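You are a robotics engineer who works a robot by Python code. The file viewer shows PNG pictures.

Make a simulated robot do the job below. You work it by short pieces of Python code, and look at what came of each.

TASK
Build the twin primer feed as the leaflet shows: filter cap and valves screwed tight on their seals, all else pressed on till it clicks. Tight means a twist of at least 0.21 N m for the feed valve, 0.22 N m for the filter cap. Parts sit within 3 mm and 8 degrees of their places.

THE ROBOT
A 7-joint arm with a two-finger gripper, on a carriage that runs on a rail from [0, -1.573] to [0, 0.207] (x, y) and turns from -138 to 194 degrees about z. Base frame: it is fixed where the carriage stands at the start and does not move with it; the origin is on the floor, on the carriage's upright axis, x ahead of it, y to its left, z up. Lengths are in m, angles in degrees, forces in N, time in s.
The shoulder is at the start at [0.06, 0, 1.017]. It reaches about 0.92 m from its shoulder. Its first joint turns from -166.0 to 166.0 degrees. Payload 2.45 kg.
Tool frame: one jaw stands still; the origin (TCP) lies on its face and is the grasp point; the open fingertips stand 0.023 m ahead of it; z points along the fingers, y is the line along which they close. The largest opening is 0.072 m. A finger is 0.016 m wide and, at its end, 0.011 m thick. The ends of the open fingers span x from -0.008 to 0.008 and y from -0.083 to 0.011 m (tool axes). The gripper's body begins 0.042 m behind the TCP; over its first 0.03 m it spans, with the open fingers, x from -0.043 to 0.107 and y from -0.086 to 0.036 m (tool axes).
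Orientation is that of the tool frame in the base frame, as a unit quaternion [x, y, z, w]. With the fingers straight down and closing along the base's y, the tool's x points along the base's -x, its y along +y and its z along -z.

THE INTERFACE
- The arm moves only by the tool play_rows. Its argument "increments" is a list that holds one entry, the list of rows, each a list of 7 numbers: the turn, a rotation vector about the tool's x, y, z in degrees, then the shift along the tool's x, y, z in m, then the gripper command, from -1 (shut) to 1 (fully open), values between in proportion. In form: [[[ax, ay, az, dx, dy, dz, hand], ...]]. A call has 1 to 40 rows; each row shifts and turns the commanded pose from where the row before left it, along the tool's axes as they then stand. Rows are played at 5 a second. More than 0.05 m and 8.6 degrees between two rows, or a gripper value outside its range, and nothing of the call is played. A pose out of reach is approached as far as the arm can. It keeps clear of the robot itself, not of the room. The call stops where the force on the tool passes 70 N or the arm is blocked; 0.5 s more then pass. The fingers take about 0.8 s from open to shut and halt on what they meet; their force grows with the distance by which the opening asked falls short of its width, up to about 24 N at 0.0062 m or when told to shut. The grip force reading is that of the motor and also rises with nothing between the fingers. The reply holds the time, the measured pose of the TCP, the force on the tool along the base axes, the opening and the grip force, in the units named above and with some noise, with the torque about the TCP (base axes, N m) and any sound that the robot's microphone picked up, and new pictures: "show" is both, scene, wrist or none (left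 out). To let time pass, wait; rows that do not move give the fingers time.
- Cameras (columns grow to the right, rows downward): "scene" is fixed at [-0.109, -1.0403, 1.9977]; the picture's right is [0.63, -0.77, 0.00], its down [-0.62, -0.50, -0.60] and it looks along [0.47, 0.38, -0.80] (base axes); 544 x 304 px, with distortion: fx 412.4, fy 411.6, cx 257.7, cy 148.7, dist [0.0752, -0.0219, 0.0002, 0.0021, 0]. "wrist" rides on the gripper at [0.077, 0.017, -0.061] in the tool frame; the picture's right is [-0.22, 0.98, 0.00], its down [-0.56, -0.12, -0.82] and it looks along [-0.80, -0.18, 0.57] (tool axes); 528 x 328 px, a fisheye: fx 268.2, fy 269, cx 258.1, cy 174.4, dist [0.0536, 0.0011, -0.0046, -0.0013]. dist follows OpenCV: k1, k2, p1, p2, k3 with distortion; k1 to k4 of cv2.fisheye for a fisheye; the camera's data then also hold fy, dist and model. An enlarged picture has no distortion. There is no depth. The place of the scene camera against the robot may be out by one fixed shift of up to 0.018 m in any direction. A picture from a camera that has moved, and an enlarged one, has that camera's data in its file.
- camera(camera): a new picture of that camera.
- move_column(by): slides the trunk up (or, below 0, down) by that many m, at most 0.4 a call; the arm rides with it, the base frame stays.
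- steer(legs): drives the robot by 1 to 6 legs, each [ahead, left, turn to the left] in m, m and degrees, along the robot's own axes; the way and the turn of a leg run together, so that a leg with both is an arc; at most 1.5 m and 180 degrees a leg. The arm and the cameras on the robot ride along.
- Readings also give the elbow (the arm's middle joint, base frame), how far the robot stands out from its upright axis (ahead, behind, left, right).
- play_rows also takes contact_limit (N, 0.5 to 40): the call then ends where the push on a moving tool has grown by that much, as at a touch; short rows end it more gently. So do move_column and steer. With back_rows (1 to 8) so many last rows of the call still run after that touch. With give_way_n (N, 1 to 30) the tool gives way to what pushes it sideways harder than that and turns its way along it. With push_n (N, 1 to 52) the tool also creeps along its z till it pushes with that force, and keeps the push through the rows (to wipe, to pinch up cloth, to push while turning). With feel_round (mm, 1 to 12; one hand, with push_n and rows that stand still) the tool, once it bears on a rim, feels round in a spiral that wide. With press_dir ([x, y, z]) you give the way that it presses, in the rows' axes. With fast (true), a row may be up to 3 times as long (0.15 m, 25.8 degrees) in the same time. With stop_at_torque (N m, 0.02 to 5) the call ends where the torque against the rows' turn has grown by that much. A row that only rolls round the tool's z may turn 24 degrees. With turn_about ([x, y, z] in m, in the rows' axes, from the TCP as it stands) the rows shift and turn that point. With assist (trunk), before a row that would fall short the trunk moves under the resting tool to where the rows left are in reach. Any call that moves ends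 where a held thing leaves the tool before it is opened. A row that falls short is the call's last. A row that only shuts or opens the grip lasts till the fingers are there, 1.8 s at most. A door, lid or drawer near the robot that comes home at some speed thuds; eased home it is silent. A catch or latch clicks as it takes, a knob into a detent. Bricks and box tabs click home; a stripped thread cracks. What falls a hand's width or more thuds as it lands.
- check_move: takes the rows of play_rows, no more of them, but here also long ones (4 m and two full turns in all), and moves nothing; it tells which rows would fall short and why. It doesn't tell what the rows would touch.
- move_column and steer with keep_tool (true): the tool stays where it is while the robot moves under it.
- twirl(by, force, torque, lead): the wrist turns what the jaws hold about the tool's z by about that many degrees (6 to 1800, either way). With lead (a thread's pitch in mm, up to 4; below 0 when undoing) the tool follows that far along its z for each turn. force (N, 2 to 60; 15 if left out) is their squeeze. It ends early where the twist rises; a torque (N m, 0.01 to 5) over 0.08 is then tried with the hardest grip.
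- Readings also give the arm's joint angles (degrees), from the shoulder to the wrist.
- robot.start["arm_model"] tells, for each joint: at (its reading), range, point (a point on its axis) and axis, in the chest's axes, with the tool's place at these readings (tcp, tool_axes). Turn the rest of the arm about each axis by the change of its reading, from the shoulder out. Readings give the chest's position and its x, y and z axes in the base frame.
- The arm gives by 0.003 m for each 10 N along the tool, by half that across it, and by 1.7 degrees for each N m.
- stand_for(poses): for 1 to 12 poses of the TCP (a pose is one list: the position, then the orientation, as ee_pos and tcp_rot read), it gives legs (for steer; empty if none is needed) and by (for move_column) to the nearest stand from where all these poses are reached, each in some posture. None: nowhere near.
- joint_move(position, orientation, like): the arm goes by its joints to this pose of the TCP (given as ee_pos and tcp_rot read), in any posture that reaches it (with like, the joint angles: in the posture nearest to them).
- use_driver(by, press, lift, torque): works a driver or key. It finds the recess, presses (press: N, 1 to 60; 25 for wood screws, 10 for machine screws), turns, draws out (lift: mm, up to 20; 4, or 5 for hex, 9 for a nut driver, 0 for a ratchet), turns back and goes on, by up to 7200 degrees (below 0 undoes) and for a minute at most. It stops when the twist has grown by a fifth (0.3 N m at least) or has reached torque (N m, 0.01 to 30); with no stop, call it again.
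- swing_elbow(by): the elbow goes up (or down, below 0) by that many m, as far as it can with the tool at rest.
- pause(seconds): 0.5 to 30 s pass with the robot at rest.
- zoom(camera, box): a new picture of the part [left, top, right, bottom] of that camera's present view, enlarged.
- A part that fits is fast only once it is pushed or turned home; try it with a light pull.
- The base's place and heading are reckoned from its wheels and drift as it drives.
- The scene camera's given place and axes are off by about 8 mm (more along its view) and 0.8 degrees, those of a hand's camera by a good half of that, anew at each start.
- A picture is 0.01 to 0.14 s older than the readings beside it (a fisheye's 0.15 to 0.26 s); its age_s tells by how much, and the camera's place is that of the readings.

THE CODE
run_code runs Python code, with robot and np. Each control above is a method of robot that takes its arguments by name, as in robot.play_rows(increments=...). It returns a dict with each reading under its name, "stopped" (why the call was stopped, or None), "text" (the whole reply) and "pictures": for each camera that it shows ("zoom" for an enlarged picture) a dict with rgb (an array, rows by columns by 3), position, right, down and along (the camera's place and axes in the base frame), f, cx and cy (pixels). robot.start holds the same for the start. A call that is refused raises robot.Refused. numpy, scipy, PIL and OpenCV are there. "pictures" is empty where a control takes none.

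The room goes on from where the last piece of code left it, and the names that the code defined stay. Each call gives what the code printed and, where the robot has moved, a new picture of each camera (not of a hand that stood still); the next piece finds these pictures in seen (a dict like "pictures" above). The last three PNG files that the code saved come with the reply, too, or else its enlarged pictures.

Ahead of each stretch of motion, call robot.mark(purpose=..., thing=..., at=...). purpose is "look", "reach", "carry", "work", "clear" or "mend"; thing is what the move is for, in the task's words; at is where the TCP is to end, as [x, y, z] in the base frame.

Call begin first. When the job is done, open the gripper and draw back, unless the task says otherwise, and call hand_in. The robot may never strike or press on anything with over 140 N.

Request:
begin()

```text
The code runs in /workdir/runs/start0.
time_s: 0.0
ee_pos: [0.284, -0.3924, 1.0712]
tcp_rot: [0.0, 1.0, 0.0, 0.0]
wrist_force: [0.5, -0.2, 0.4]
torque: [-0.02, 0.0, -0.01]
finger_gap: 0.072
grasp_force: 0.1
joint angles: [63.3, 17.3, 3.8, 105.0, -19.9, 67.8, -77.6]
elbow: [0.1333, -0.1388, 1.3945]
trunk travel left (down, up): [-0.5, 0.09]
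robot x, y, heading: [-0.0047, 0.0017, -0.2]
stands out: [0.344, 0.228, 0.417, 1.783]
chest position: [-0.0005, 0.0004, 1.0161]
chest axes: [[1.0, 0.0, 0.0], [0.0, 1.0, 0.0], [0.0, 0.0, 1.0]]
at 0 s; pictures: scene, wrist
```

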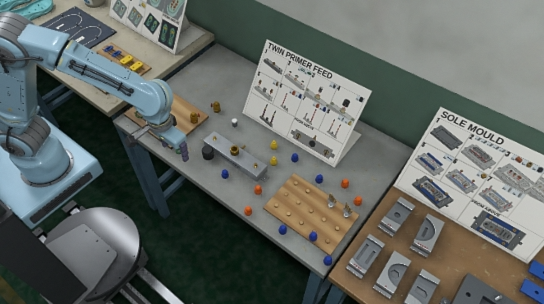

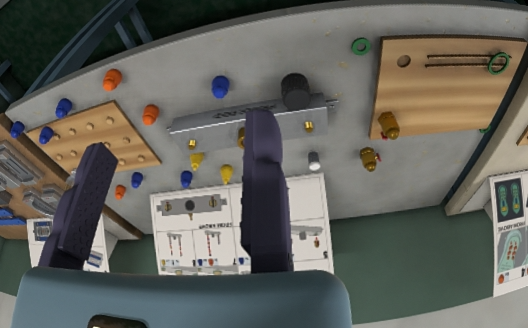

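```python
import numpy as np
from PIL import Image
print(robot.start.keys())
print(robot.start['arm_model'])
for k,v in robot.start['pictures'].items():
    print(k,{a:b for a,b in v.items() if a!='rgb'})
z=robot.zoom(camera='scene',box=[235,35,385,175])
print(z['text'])
p=z['pictures']['zoom']; print(p['rgb'].shape,{a:b for a,b in p.items() if a!='rgb'})
Image.fromarray(p['rgb']).save('leaf.png')
```

```text
dict_keys(['stopped', 'text', 'time_s', 'ee_pos', 'tcp_rot', 'wrist_force', 'torque', 'finger_gap', 'grasp_force', 'joint angles', 'elbow', 'trunk travel left (down, up)', 'robot x, y, heading', 'stands out', 'chest position', 'chest axes', 'pictures', 'arm_model'])
{'at': [63.35, 17.31, 3.8, 104.96, -19.92, 67.81, -77.59], 'range': [[-164.0, 164.0], [-84.0, 118.0], [-147.0, 147.0], [2.0, 147.0], [-164.0, 164.0], [-164.0, 164.0], [-172.0, 172.0]], 'point': [[0.06, 0.0, -0.1684], [0.06, 0.0, 0.0], [0.0762, -0.0324, 0.1162], [0.1328, -0.1394, 0.3761], [0.1877, -0.2325, 0.3532], [0.2837, -0.3924, 0.2357], [0.2837, -0.3924, 0.1657]], 'axis': [[0.0, 0.0, -1.0], [0.8938, 0.4485, 0.0], [0.1334, -0.2659, 0.9547], [0.8634, 0.5041, 0.0197], [0.4356, -0.7252, -0.5332], [0.8457, 0.186, -0.5002], [0.0, -0.0001, -1.0]], 'slides': [False, False, False, False, False, False, False], 'tcp': [0.2837, -0.3924, 0.0541], 'tool_axes': [[-1.0, 0.0, 0.0], [0.0, 1.0, -0.0001], [0.0, -0.0001, -1.0]]}
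scene {'position': array([-0.109 , -1.0403,  1.9977]), 'right': array([ 0.6322, -0.7748,  0.    ]), 'down': array([-0.6177, -0.5041, -0.6036]), 'along': array([ 0.4677,  0.3816, -0.7973]), 'f': 412.4, 'cx': 257.7, 'cy': 148.7, 'fy': 411.6, 'dist': array([ 0.0752, -0.0219,  0.0002,  0.0021,  0.    ]), 'model': 'radial', 'age_s': 0.059}
wrist {'position': array([ 0.2065, -0.376 ,  1.1313]), 'right': array([0.217 , 0.9761, 0.0013]), 'down': array([ 0.5612, -0.1258,  0.8181]), 'along': array([ 0.7987, -0.1768, -0.5751]), 'f': 268.2, 'cx': 258.1, 'cy': 174.4, 'fy': 269.0, 'dist': array([ 0.0536,  0.0011, -0.0046, -0.0013]), 'model': 'fisheye', 'age_s': 0.239}
2.20 times; it has an f, cx and cy of its own
(307, 544, 3) {'position': array([-0.109 , -1.0403,  1.9977]), 'right': array([ 0.6322, -0.7748,  0.    ]), 'down': array([-0.6177, -0.5041, -0.6036]), 'along': array([ 0.4677,  0.3816, -0.7973]), 'f': 907.6, 'cx': 158.1, 'cy': 249.2, 'age_s': 0.059}
at 0 s; pictures: leaf.png
```

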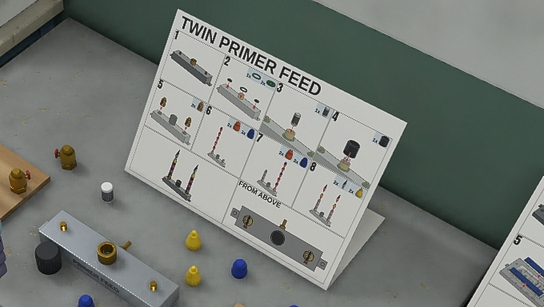

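```python
def Z(cam,box,name=None,scale=1):
    z=robot.zoom(camera=cam,box=[float(b) for b in box]); p=z['pictures']['zoom']
    if name:
        im=Image.fromarray(p['rgb'])
        if scale!=1: im=im.resize((int(im.width*scale),int(im.height*scale)),Image.LANCZOS)
        im.save(name)
    return p
Z('scene',[250,45,330,90],'a.png',2)
Z('scene',[300,65,380,110],'b.png',2)
Z('scene',[240,75,320,120],'c.png',2)
```

```text
at 0 s; pictures: a.png, b.png, c.png
```

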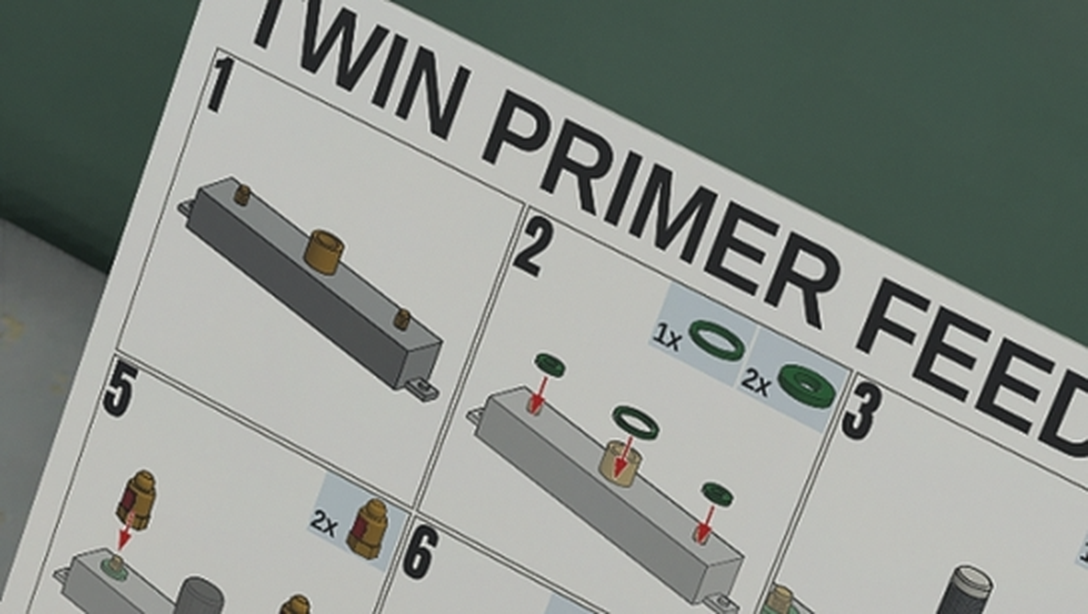

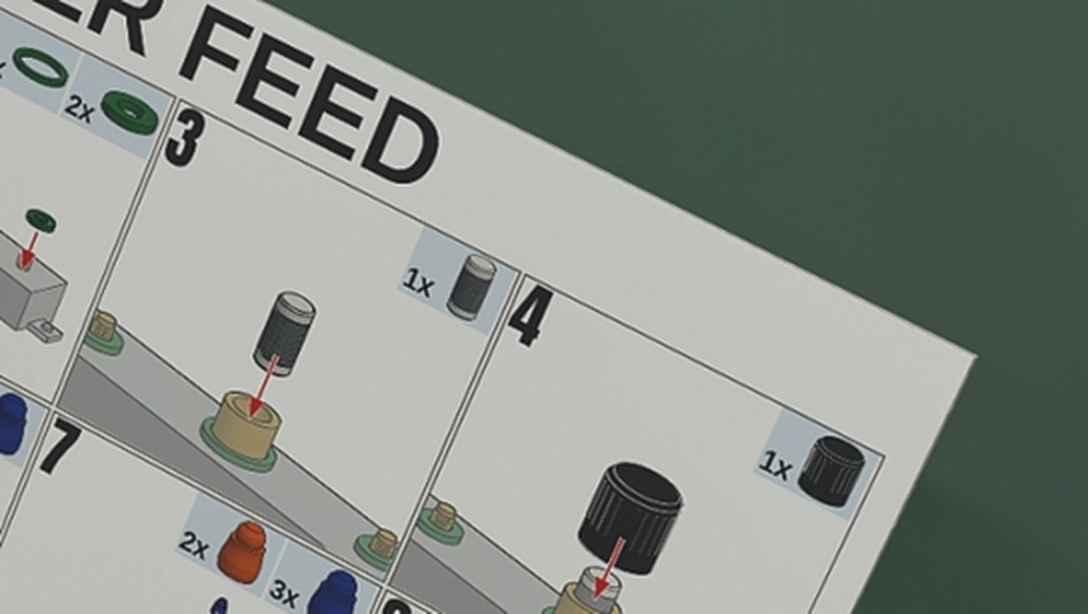

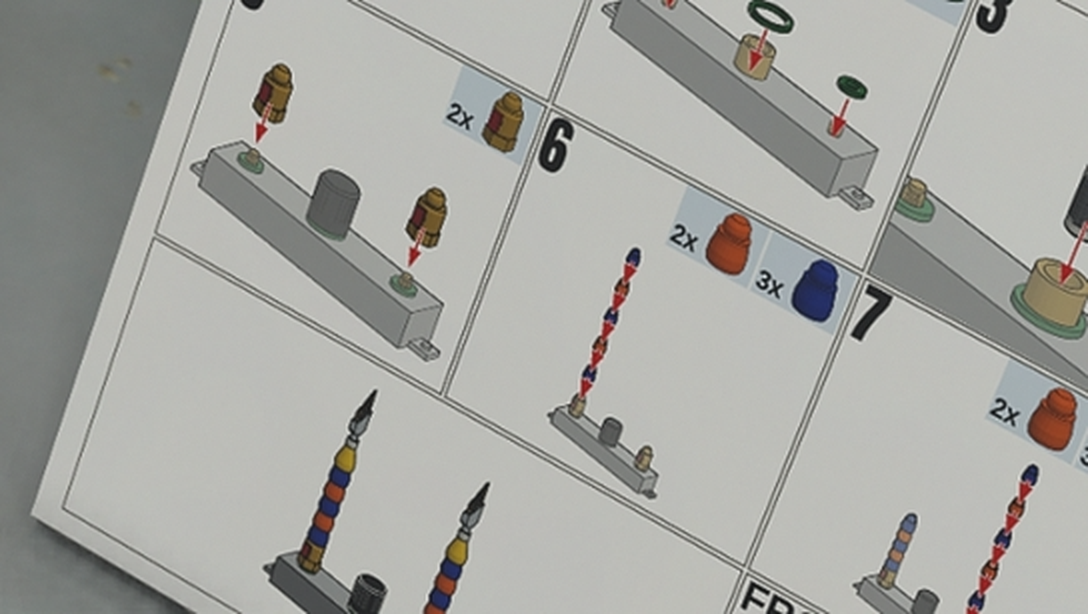

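```python
Z('scene',[285,95,365,140],'a.png',2)
Z('scene',[275,120,355,165],'b.png',2)
Z('scene',[240,95,305,132],'c.png',2)
```

```text
at 0 s; pictures: a.png, b.png, c.png
```

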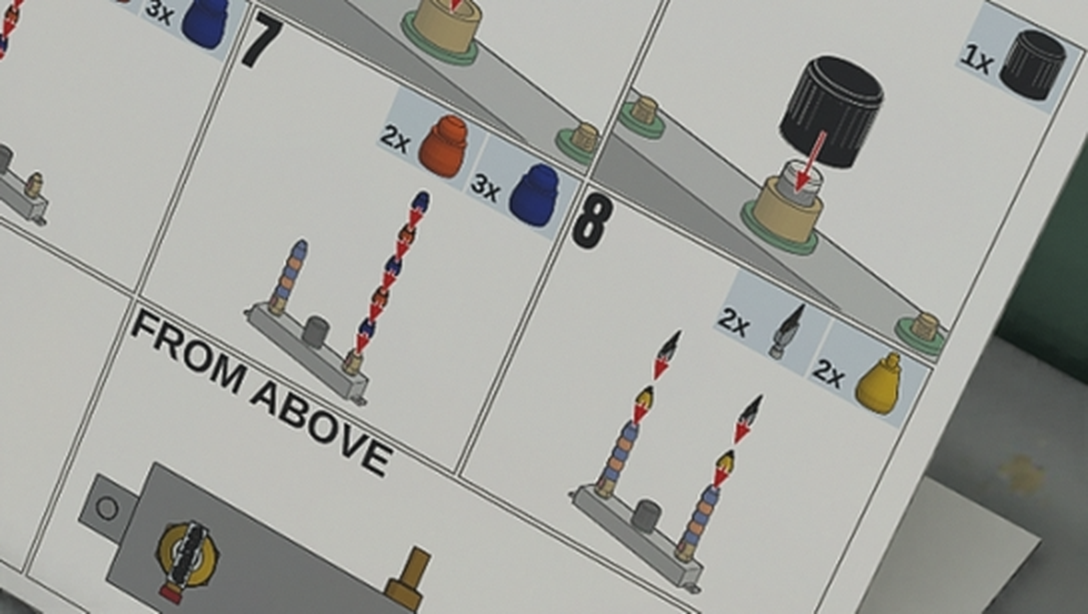

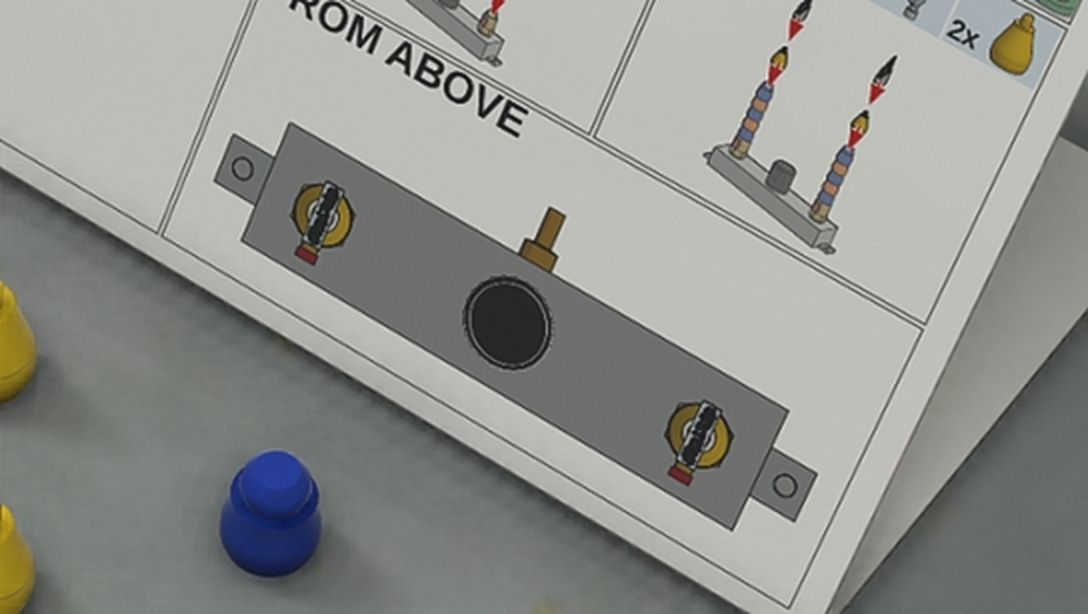

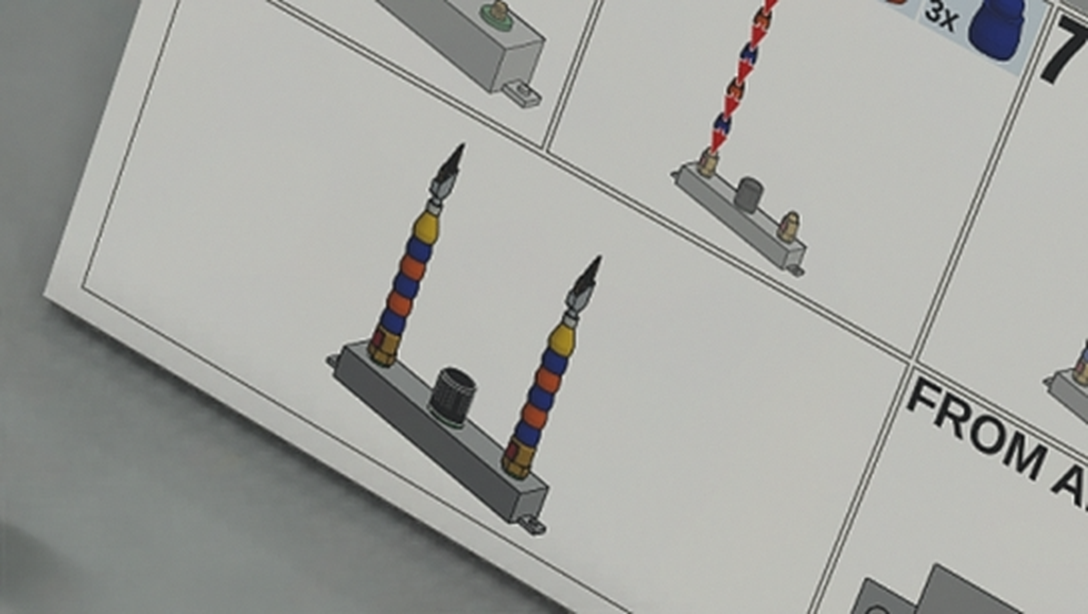

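```python
Z('scene',[160,90,260,146],'a.png',2)
Z('scene',[195,130,305,192],'b.png',2)
Z('scene',[240,160,380,270],'c.png',2)
```

```text
at 0 s; pictures: a.png, b.png, c.png
```

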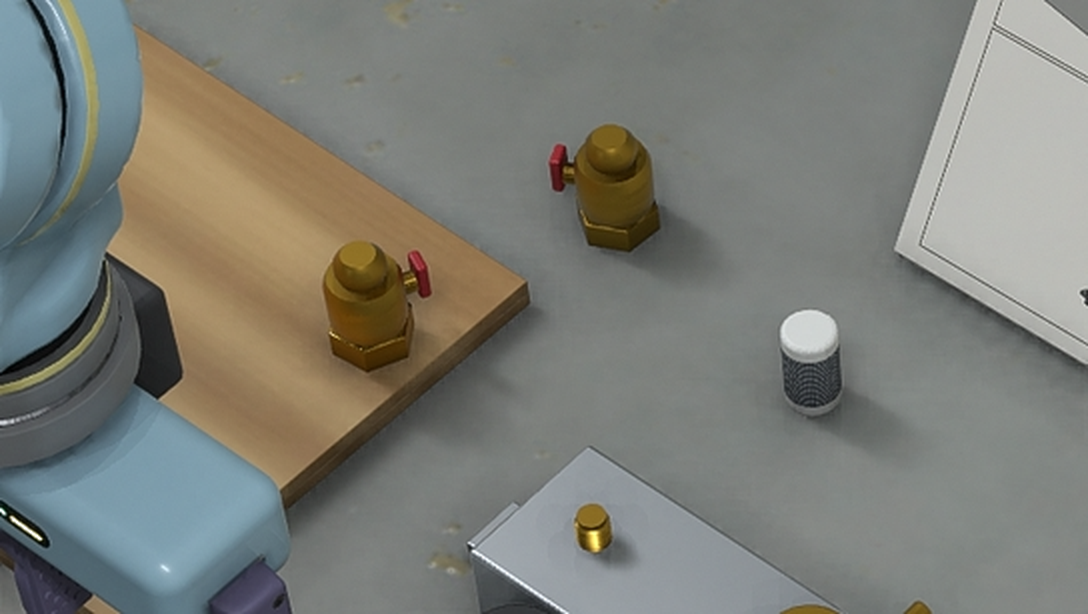

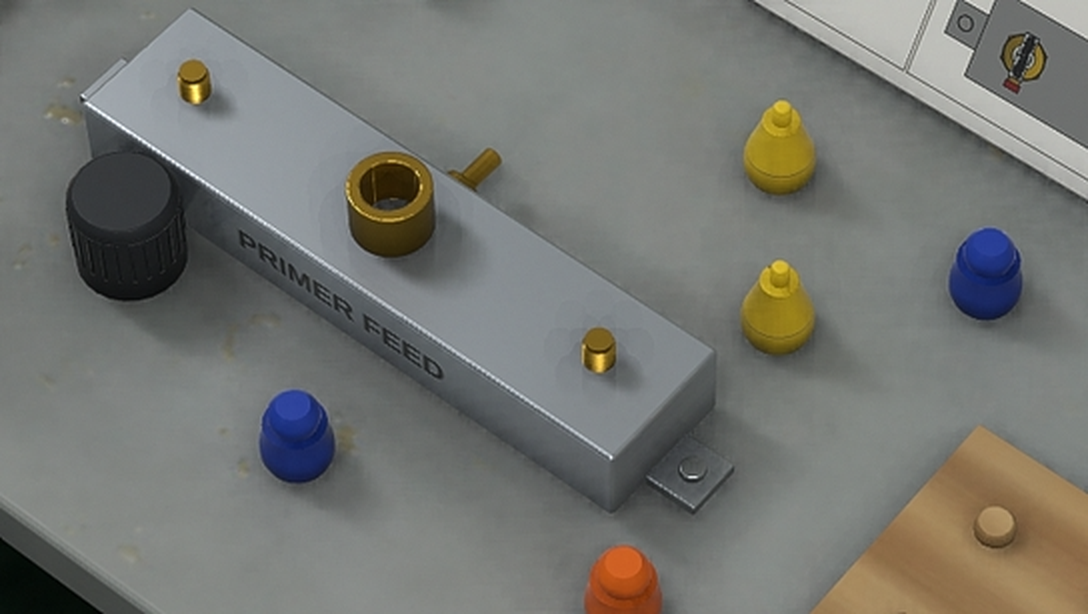

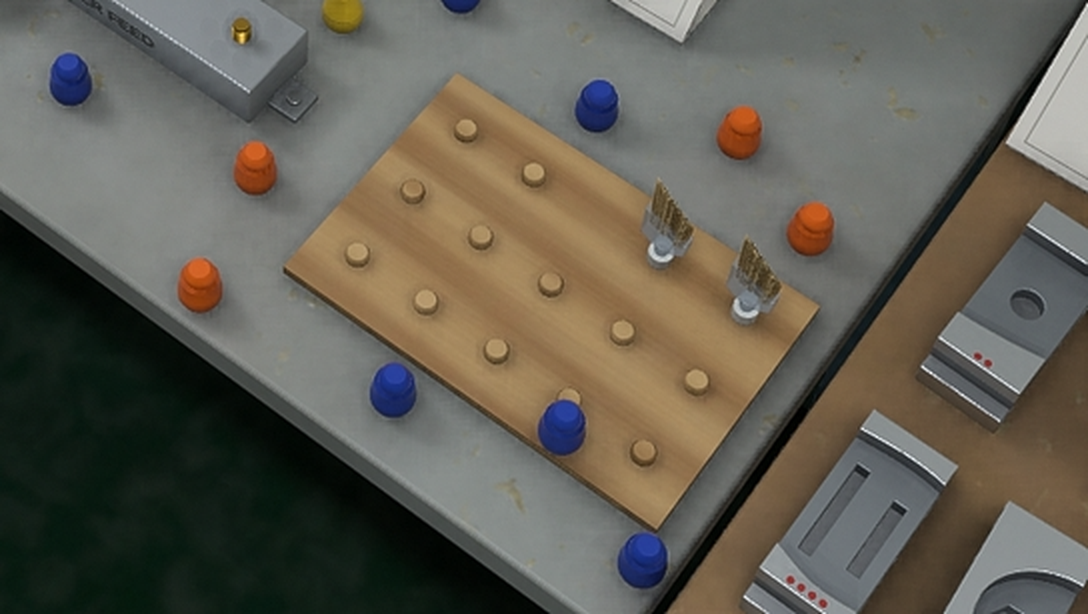

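```python
Z('wrist',[340,20,528,140],'a.png',2)
Z('wrist',[160,60,360,190],'b.png',2)
Z('wrist',[0,60,200,210],'c.png',2)
```

```text
at 0 s; pictures: a.png, b.png, c.png
```

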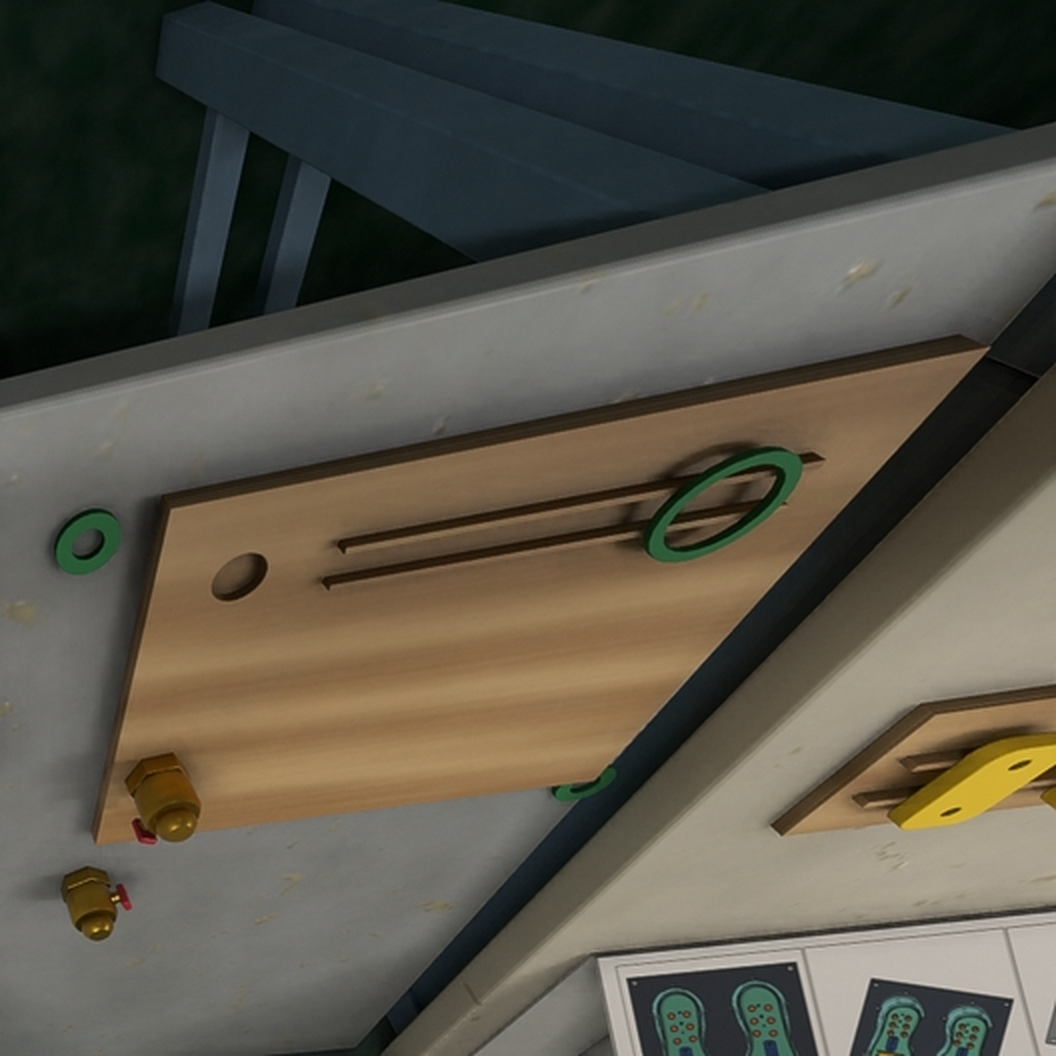

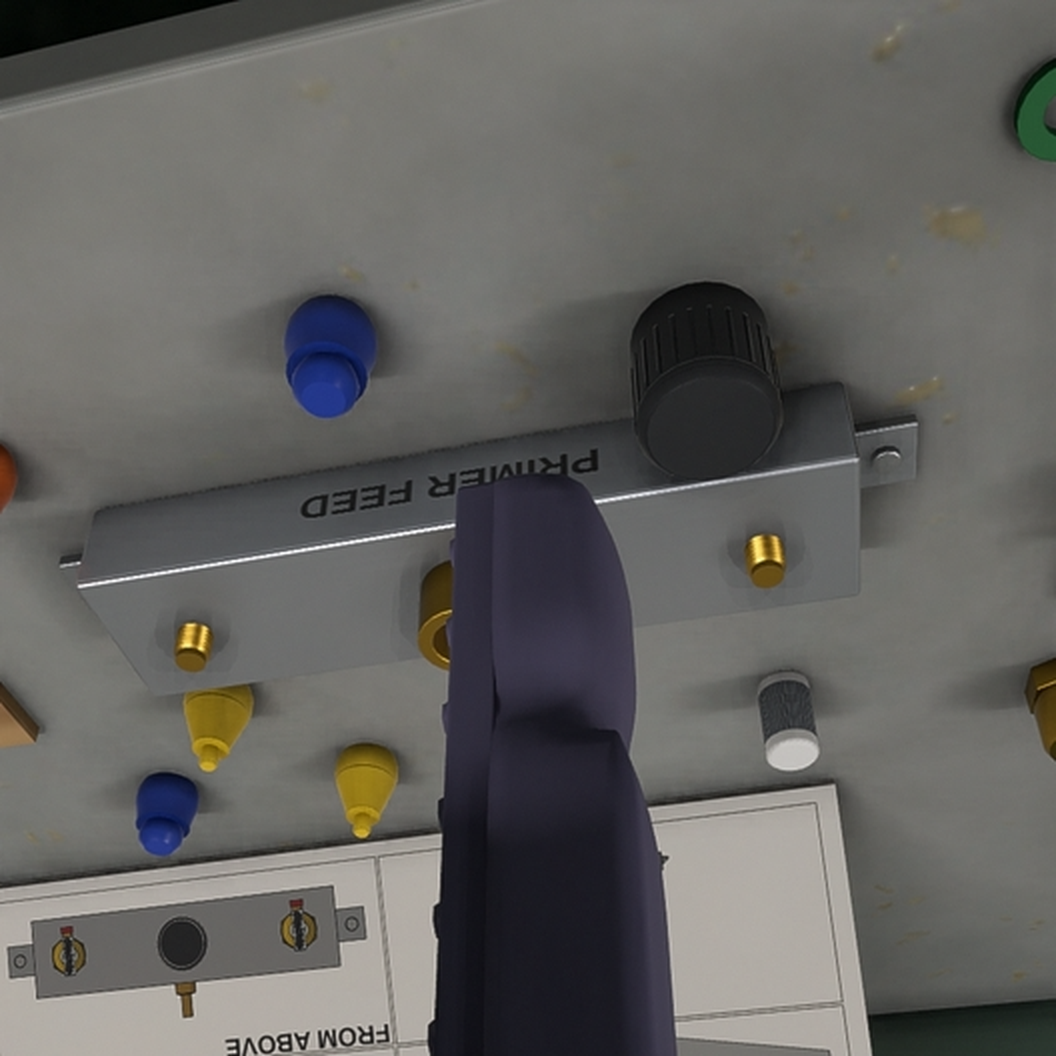

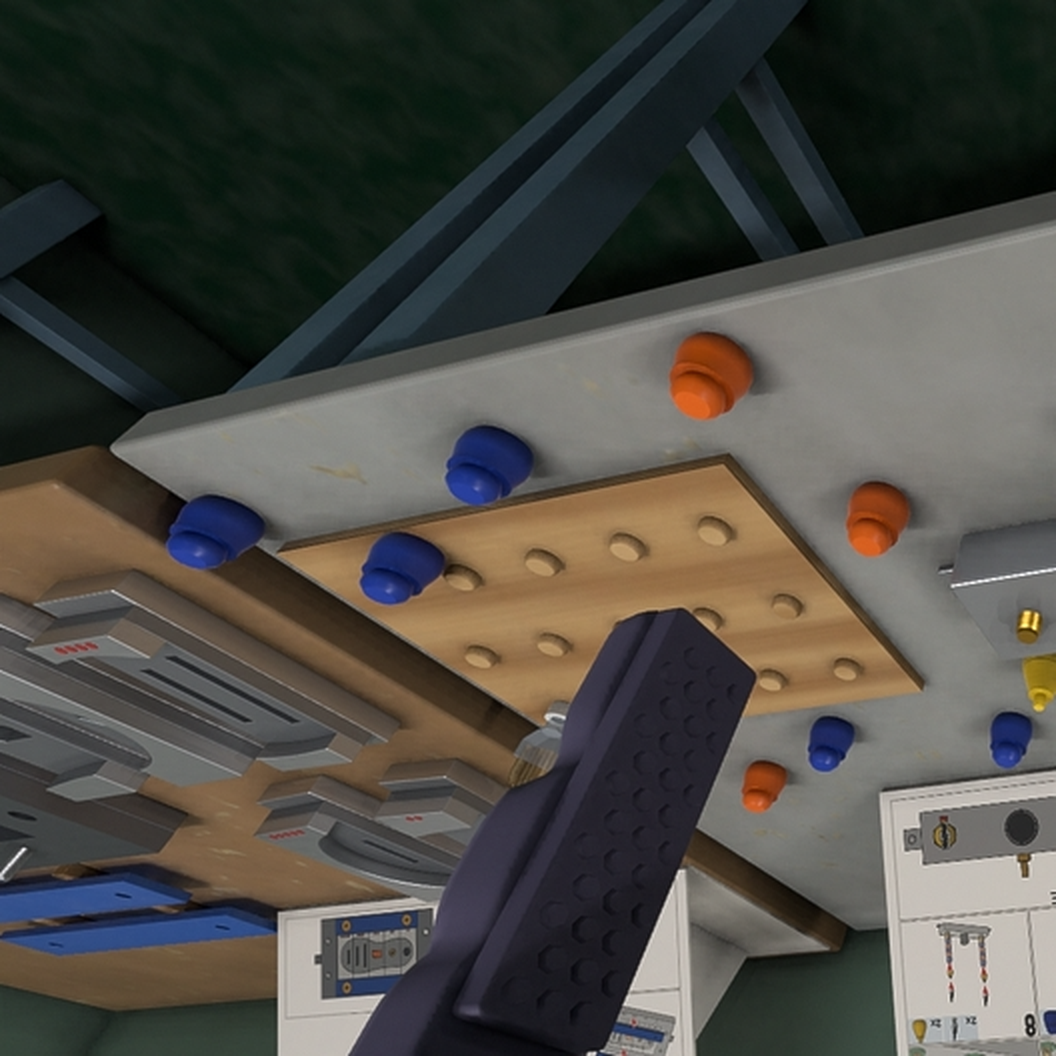

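```python
import cv2
from scipy.spatial.transform import Rotation as R
def cam_ray(p,u,v):
    fy=p.get('fy',p['f'])
    if 'dist' in p and p.get('model')=='fisheye':
        K=np.array([[p['f'],0,p['cx']],[0,fy,p['cy']],[0,0,1]])
        xd=(u-p['cx'])/p['f']; yd=(v-p['cy'])/fy
        td=np.hypot(xd,yd); t=td; k=p['dist']
        for _ in range(20):
            t=td/(1+k[0]*t**2+k[1]*t**4+k[2]*t**6+k[3]*t**8)
        s=np.sin(t)/max(td,1e-9)
        d=np.array([xd*s,yd*s,np.cos(t)])
    elif 'dist' in p:
        K=np.array([[p['f'],0,p['cx']],[0,fy,p['cy']],[0,0,1]])
        x,y=cv2.undistortPoints(np.array([[[u,v]]],float),K,np.array(p['dist']))[0,0]
        d=np.array([x,y,1.])
    else:
        d=np.array([(u-p['cx'])/p['f'],(v-p['cy'])/fy,1.])
    w=d[0]*np.array(p['right'])+d[1]*np.array(p['down'])+d[2]*np.array(p['along'])
    return np.array(p['position']),w/np.linalg.norm(w)
def proj(p,P):
    P=np.atleast_2d(P)-np.array(p['position'])
    x=P@p['right'];y=P@p['down'];z=P@p['along']
    fy=p.get('fy',p['f'])
    if 'dist' in p and p.get('model')=='fisheye':
        r=np.hypot(x,y);t=np.arctan2(r,z);k=p['dist']
        td=t*(1+k[0]*t**2+k[1]*t**4+k[2]*t**6+k[3]*t**8)
        a=x/np.maximum(r,1e-12)*td;b=y/np.maximum(r,1e-12)*td
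    elif 'dist' in p:
        a=x/z;b=y/z;r2=a*a+b*b;k1,k2,p1,p2,k3=p['dist']
        g=1+k1*r2+k2*r2**2+k3*r2**3
        a,b=a*g+2*p1*a*b+p2*(r2+2*a*a), b*g+p1*(r2+2*b*b)+2*p2*a*b
    else: a=x/z;b=y/z
    return np.stack([a*p['f']+p['cx'],b*fy+p['cy']],1)
def hit(p,u,v,z):
    o,d=cam_ray(p,u,v); return o+d*(z-o[2])/d[2]
def tri(rays):
    A=np.zeros((3,3));b=np.zeros(3)
    for o,d in rays:
        M=np.eye(3)-np.outer(d,d);A+=M;b+=M@o
    X=np.linalg.solve(A,b)
    return X,[np.linalg.norm((np.eye(3)-np.outer(d,d))@(X-o)) for o,d in rays]
np.set_printoptions(precision=4,suppress=True,linewidth=150)
S0=robot.start['pictures']['scene'];W0=robot.start['pictures']['wrist']
pa=Z('wrist',[465,110,505,150],'a.png',1.5)
pb=Z('wrist',[470,40,525,90],'b.png',1.5)
pc=Z('scene',[100,70,200,170],'c.png',2)
for p in (pa,pb,pc): print({a:b for a,b in p.items() if a!='rgb'},p['rgb'].shape)
```

```text
{'position': array([ 0.2065, -0.376 ,  1.1313]), 'right': array([0.217 , 0.9761, 0.0013]), 'down': array([ 0.5612, -0.1258,  0.8181]), 'along': array([ 0.7987, -0.1768, -0.5751]), 'f': 1655.7, 'cx': -1545.2, 'cy': 624.2, 'age_s': 0.239} (528, 528, 3)
{'position': array([ 0.2065, -0.376 ,  1.1313]), 'right': array([0.217 , 0.9761, 0.0013]), 'down': array([ 0.5612, -0.1258,  0.8181]), 'along': array([ 0.7987, -0.1768, -0.5751]), 'f': 898.9, 'cx': -897.9, 'cy': 799.9, 'age_s': 0.239} (528, 528, 3)
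{'position': array([-0.109 , -1.0403,  1.9977]), 'right': array([ 0.6322, -0.7748,  0.    ]), 'down': array([-0.6177, -0.5041, -0.6036]), 'along': array([ 0.4677,  0.3816, -0.7973]), 'f': 1267.6, 'cx': 600.7, 'cy': 241.6, 'age_s': 0.059} (307, 544, 3)
at 0 s; pictures: a.png, b.png, c.png
```

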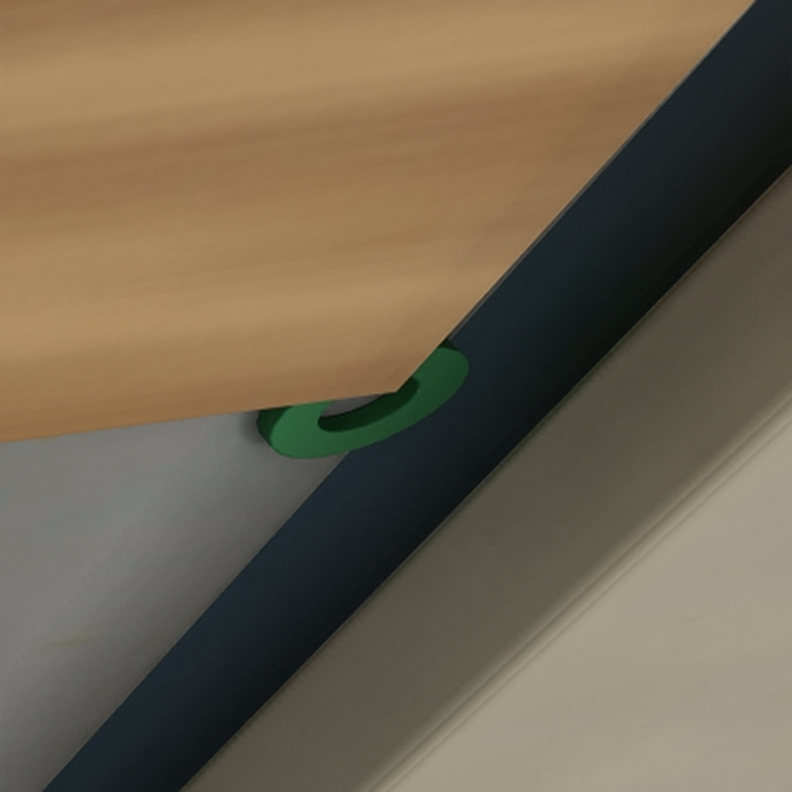

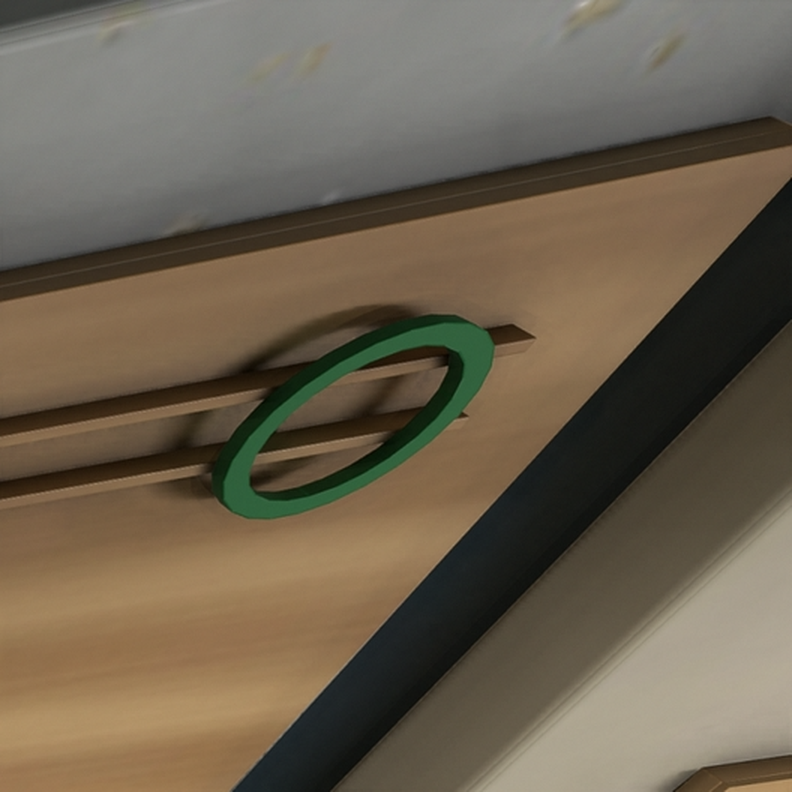

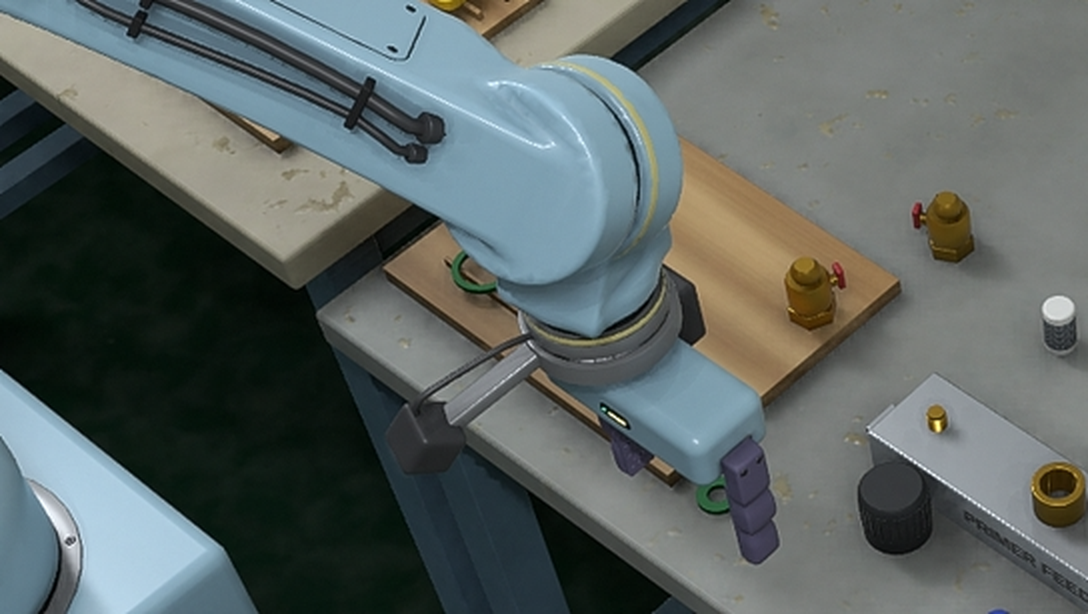

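```python
sA=Z('scene',[160,90,260,146]);sB=Z('scene',[195,130,305,192]);sC=Z('scene',[240,160,380,270]);sD=pc
wA=Z('wrist',[340,20,528,140]);wB=Z('wrist',[160,60,360,190]);wC=Z('wrist',[0,60,200,210])
pairs={
'studA':((sB,194,71),(wB,767,572)),
'studB':((sB,598,339),(wB,191,659)),
'cap':((sB,121,193),(wB,708,425)),
'blue1':((sB,294,406),(wB,326,400)),
'yel1':((sB,782,107),(wB,362,832)),
'yel2':((sB,779,267),(wB,208,765)),
'blue2':((sB,990,243),(wB,160,843)),
'filter':((sA,809,331),(wB,792,752)),
'c1':((sB,611,459),(wB,80,585)),
'c2':((sB,84,98),(wB,857,458)),
'c3':((sB,716,351),(wB,156,695)),
'c4':((sB,192,9),(wB,860,595)),
'c1low':((sB,611,511),(wB,95,510)),
'valve1':((sA,358,254),(wA,178,829)),
'valve2':((sA,609,137),(wA,98,933)),
'brdA1':((sA,528,282),(wA,99,843)),
'seal1':((sD,716,495),(wA,87,543)),
'or1':((sC,256,151),(wC,870,542)),
'or2':((sC,200,269),(wC,698,402)),
'blue3':((sC,395,374),(wC,474,490)),
'blue4':((sC,565,411),(wC,383,589)),
'blue5':((sC,647,543),(wC,194,554)),
'blue6':((sC,601,91),(wC,823,762)),
'or3':((sC,745,117),(wC,757,803)),
'brdB1':((sC,283,268),(wC,727,461)),
'brdB2':((sC,457,73),(wC,922,690)),
'brdB3':((sC,657,526),(wC,277,553)),
}
T0={}
for k,((p1,u1,v1),(p2,u2,v2)) in pairs.items():
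    X,e=tri([cam_ray(p1,u1/2-.25,v1/2-.25),cam_ray(p2,u2/2-.25,v2/2-.25)]);T0[k]=X;print(k,X,np.round(e,4))
```

```text
studA [ 0.4887 -0.3591  0.8707] [0.0081 0.0081]
studB [ 0.49   -0.5397  0.8688] [0.0077 0.0077]
cap [ 0.4355 -0.3718  0.8663] [0.0072 0.0072]
blue1 [ 0.4128 -0.4704  0.8559] [0.0059 0.0059]
yel1 [ 0.6144 -0.5236  0.8573] [0.0089 0.0089]
yel2 [ 0.5582 -0.5648  0.8579] [0.0083 0.0083]
blue2 [ 0.6171 -0.6124  0.849 ] [0.0093 0.0093]
filter [ 0.6011 -0.3535  0.8549] [0.0094 0.0094]
c1 [ 0.463  -0.567   0.8557] [0.0067 0.0067]
c2 [ 0.4591 -0.3324  0.8627] [0.0083 0.0083]
c3 [ 0.519  -0.5678  0.8551] [0.0076 0.0076]
c4 [ 0.5173 -0.331   0.8577] [0.0075 0.0075]
c1low [ 0.4616 -0.5674  0.8248] [0.0074 0.0074]
valve1 [ 0.5228 -0.226   0.8718] [0.0097 0.0097]
valve2 [ 0.6214 -0.248   0.8619] [0.0101 0.0101]
brdA1 [ 0.5746 -0.2476  0.8296] [0.0083 0.0083]
seal1 [ 0.3786 -0.2868  0.8496] [0.0057 0.0057]
or1 [ 0.4364 -0.5934  0.8501] [0.0072 0.0072]
or2 [ 0.3579 -0.6165  0.8502] [0.0056 0.0056]
blue3 [ 0.376  -0.7395  0.8472] [0.0064 0.0064]
blue4 [ 0.4117 -0.8256  0.8537] [0.008 0.008]
blue5 [ 0.3809 -0.899   0.8455] [0.0079 0.0079]
blue6 [ 0.5979 -0.7262  0.8468] [0.0091 0.0091]
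or3 [ 0.6363 -0.802   0.8453] [0.0098 0.0098]
brdB1 [ 0.3977 -0.6447  0.8272] [0.0059 0.0059]
brdB2 [ 0.5659 -0.6458  0.8278] [0.0086 0.0086]
brdB3 [ 0.4008 -0.8956  0.8255] [0.008 0.008]
at 0 s; pictures: 021_zoom.png, 022_zoom.png, 023_zoom.png
```

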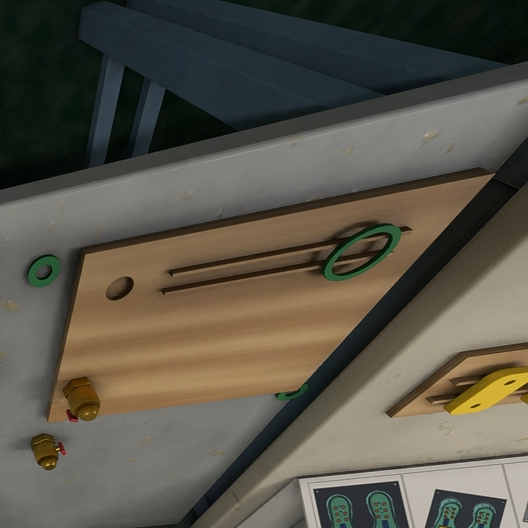

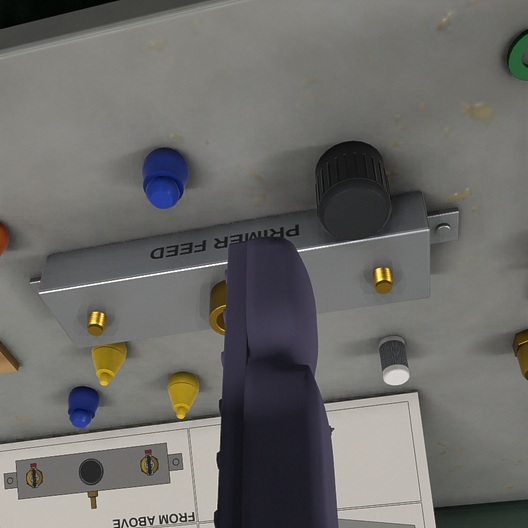

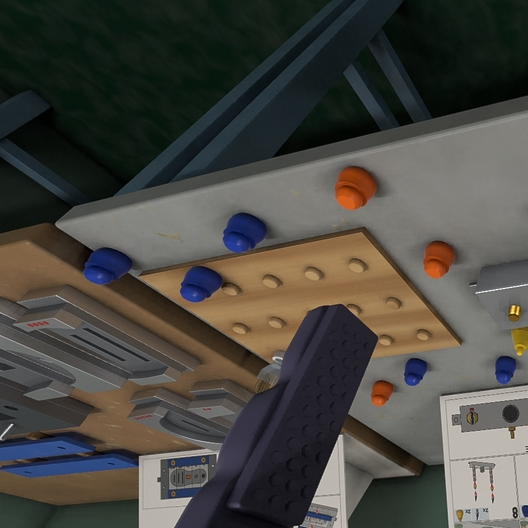

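```python
print('seal1',hit(wA,87/2,543/2,0.826),'ring',hit(wA,724/2,504/2,0.838),'seal2',hit(pa,365/1.5,403/1.5,0.826), 'corner',hit(pa,398/1.5,391/1.5,0.83))
print('seal1 size',hit(wA,55/2,550/2,0.826),hit(wA,120/2,535/2,0.826))
q=[0,1,0,0]
poses=[[0.59,0.0,0.845]+q,[0.40,-0.03,0.85]+q,[0.38,-0.9,0.85]+q,[0.56,-0.87,0.87]+q,[0.36,-0.6,0.85]+q,[0.49,-0.36,1.15]+q,[0.49,-0.54,1.15]+q,[0.36,-0.29,0.845]+q,[0.64,-0.88,0.85]+q]
r=robot.stand_for(poses=poses);print(r['text'])
for nm,(u,v) in {'leafL':(243,115),'leafR':(335,167)}.items(): print(nm,hit(S0,u,v,0.82))
Z('scene',[320,185,365,225],'a.png',2)
Z('scene',[255,98,285,115],'b.png',2)
Z('scene',[332,113,356,127],'c.png',2)
```

```text
seal1 [ 0.3866 -0.2823  0.826 ] ring [ 0.4153 -0.0602  0.838 ] seal2 [ 0.5783 -0.0074  0.826 ] corner [ 0.5716 -0.0087  0.83  ]
seal1 size [ 0.3867 -0.2944  0.826 ] [ 0.3861 -0.2701  0.826 ]
legs: None
by: None
leafL [ 0.6716 -0.3309  0.82  ]
leafR [ 0.689  -0.7336  0.82  ]
at 0 s; pictures: scene, wrist, a.png, b.png, c.png
```

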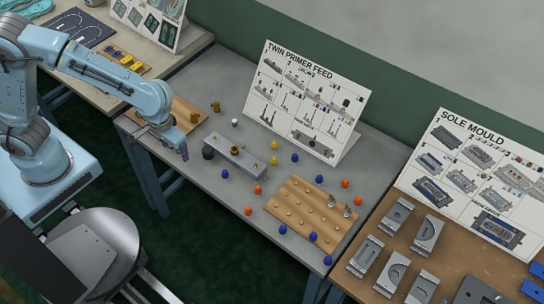

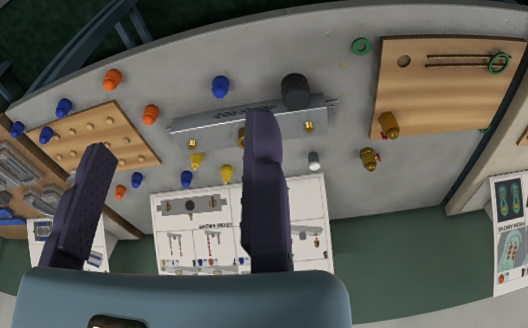

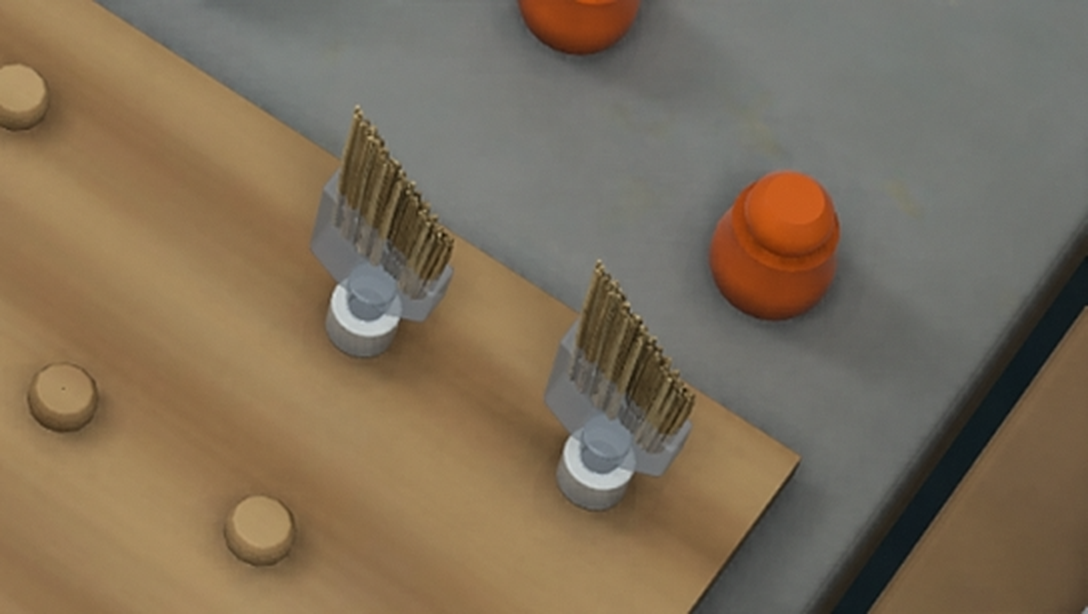

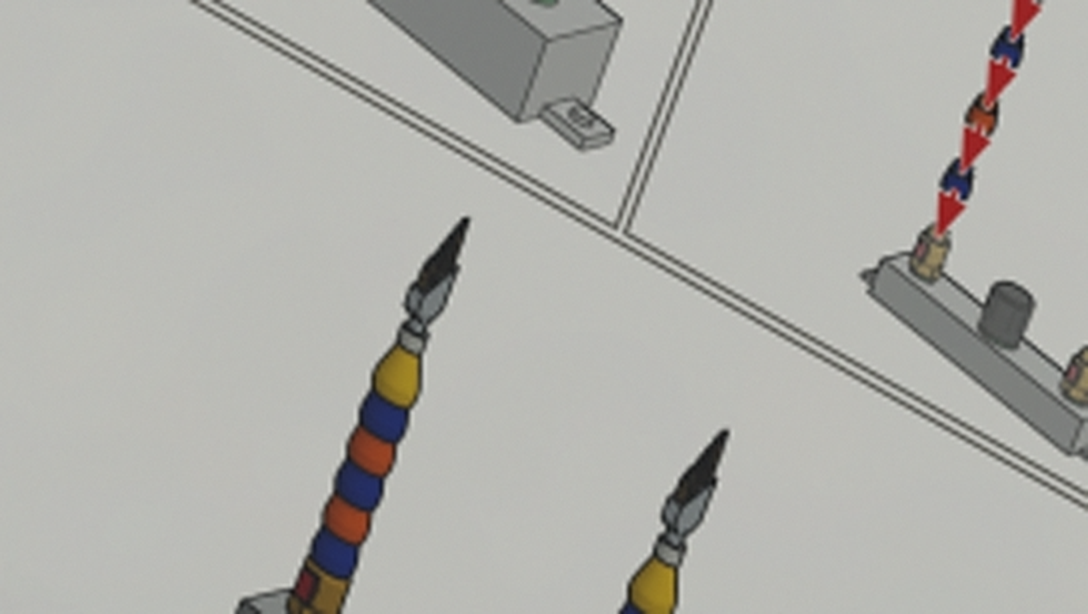

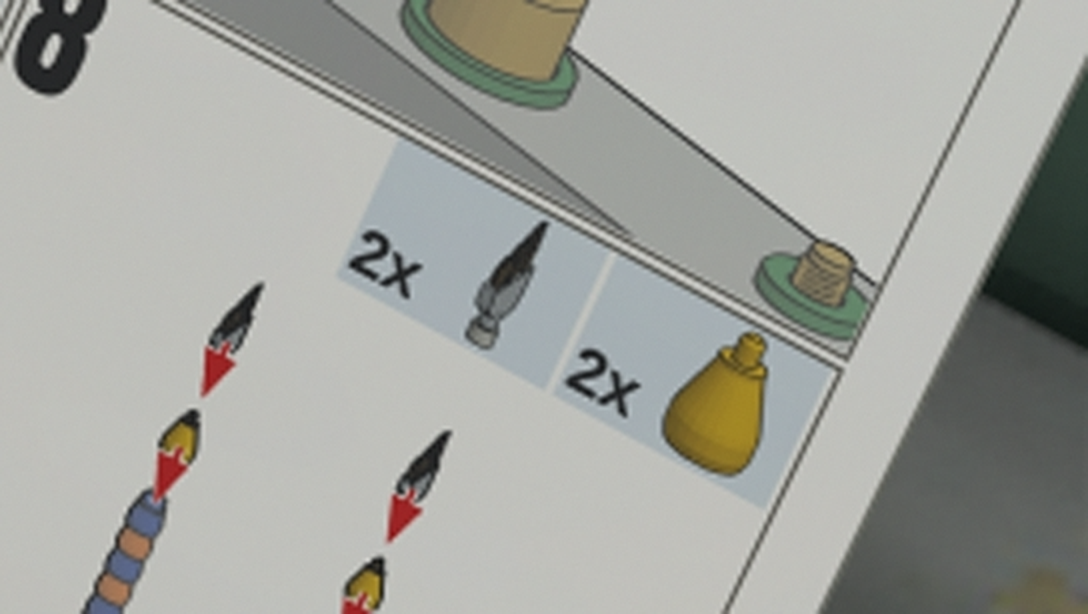

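```python
for i,p in enumerate(poses):
    r=robot.stand_for(poses=[p]);print(p[:3],r['text'].replace('\n',' | '))
for sub in ([0,1,5,6,7],[2,3,4,5,6,8],[0,3],[0,8],[0,2],[0,2,3,5,6],[0,4],[4,7],[4,7,2,3,8]):
    r=robot.stand_for(poses=[poses[i] for i in sub]);print(sub,r['text'].replace('\n',' | '))
```

```text
[0.59, 0.0, 0.845] legs: [] | by: 0.0
[0.4, -0.03, 0.85] legs: [] | by: 0.0
[0.38, -0.9, 0.85] legs: [[-0.0001, -0.45, 0.0]] | by: 0.0
[0.56, -0.87, 0.87] legs: [[-0.0001, -0.6002, 0.0]] | by: 0.0
[0.36, -0.6, 0.85] legs: [[0.0, -0.15, 0.0]] | by: 0.0
[0.49, -0.36, 1.15] legs: [[0.0, -0.15, 0.0]] | by: 0.0
[0.49, -0.54, 1.15] legs: [[-0.0001, -0.3002, 0.0]] | by: 0.0
[0.36, -0.29, 0.845] legs: [] | by: 0.0
[0.64, -0.88, 0.85] legs: [[-0.0001, -0.7502, 0.0]] | by: 0.0
[0, 1, 5, 6, 7] legs: [[0.0, -0.2252, 0.0]] | by: 0.0
[2, 3, 4, 5, 6, 8] legs: [[-0.0001, -0.6002, 0.0]] | by: 0.0
[0, 3] legs: [[-0.0001, -0.45, 0.0]] | by: 0.0
[0, 8] legs: None | by: None
[0, 2] legs: [[-0.0001, -0.3752, 0.0]] | by: 0.0
[0, 2, 3, 5, 6] legs: [[-0.0001, -0.45, 0.0]] | by: 0.0
[0, 4] legs: [[0.0, -0.15, 0.0]] | by: 0.0
[4, 7] legs: [[0.0, -0.15, 0.0]] | by: 0.0
[4, 7, 2, 3, 8] legs: [[-0.0001, -0.75, 0.0]] | by: 0.0
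at 0 s; pictures: scene, wrist
```

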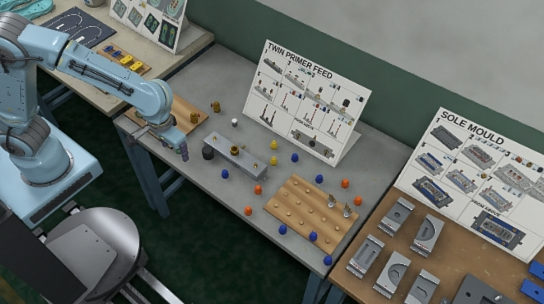

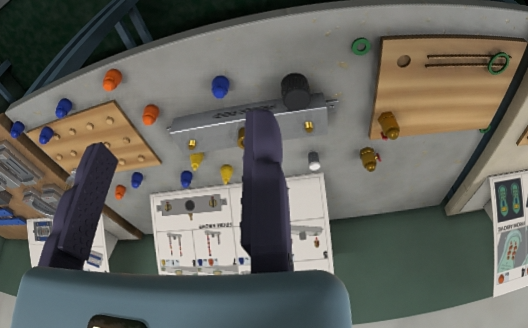

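```python
def fit_scene():
    pass
print('or3 scene only',hit(sC,745/2,117/2,0.846),'or4',hit(sC,816/2,213/2,0.846))
print('brush1',hit(sC,660/2,260/2,0.828),'brush2',hit(sC,744/2,316/2,0.828),'corner',hit(sC,820/2,308/2,0.828),'brdB2',hit(sC,457/2,73/2,0.828))
poses2=[[0.58,0.005,0.845]+q,[0.41,-0.04,0.85]+q,[0.38,-0.885,0.85]+q,[0.545,-0.86,0.87]+q,[0.36,-0.6,0.85]+q,[0.49,-0.35,1.15]+q,[0.49,-0.53,1.15]+q,[0.385,-0.27,0.845]+q,[0.605,-0.86,0.85]+q,[0.64,-0.79,0.85]+q,[0.41,-0.46,0.85]+q]
print(robot.stand_for(poses=poses2)['text'])
```

```text
or3 scene only [ 0.6467 -0.7979  0.846 ] or4 [ 0.6166 -0.8642  0.846 ]
brush1 [ 0.5445 -0.8081  0.828 ] brush2 [ 0.5443 -0.8646  0.828 ] corner [ 0.5758 -0.8952  0.828 ] brdB2 [ 0.575  -0.6417  0.828 ]
legs: [[-0.0001, -0.4502, 0.0]]
by: 0.0
at 0 s; pictures: scene, wrist
```

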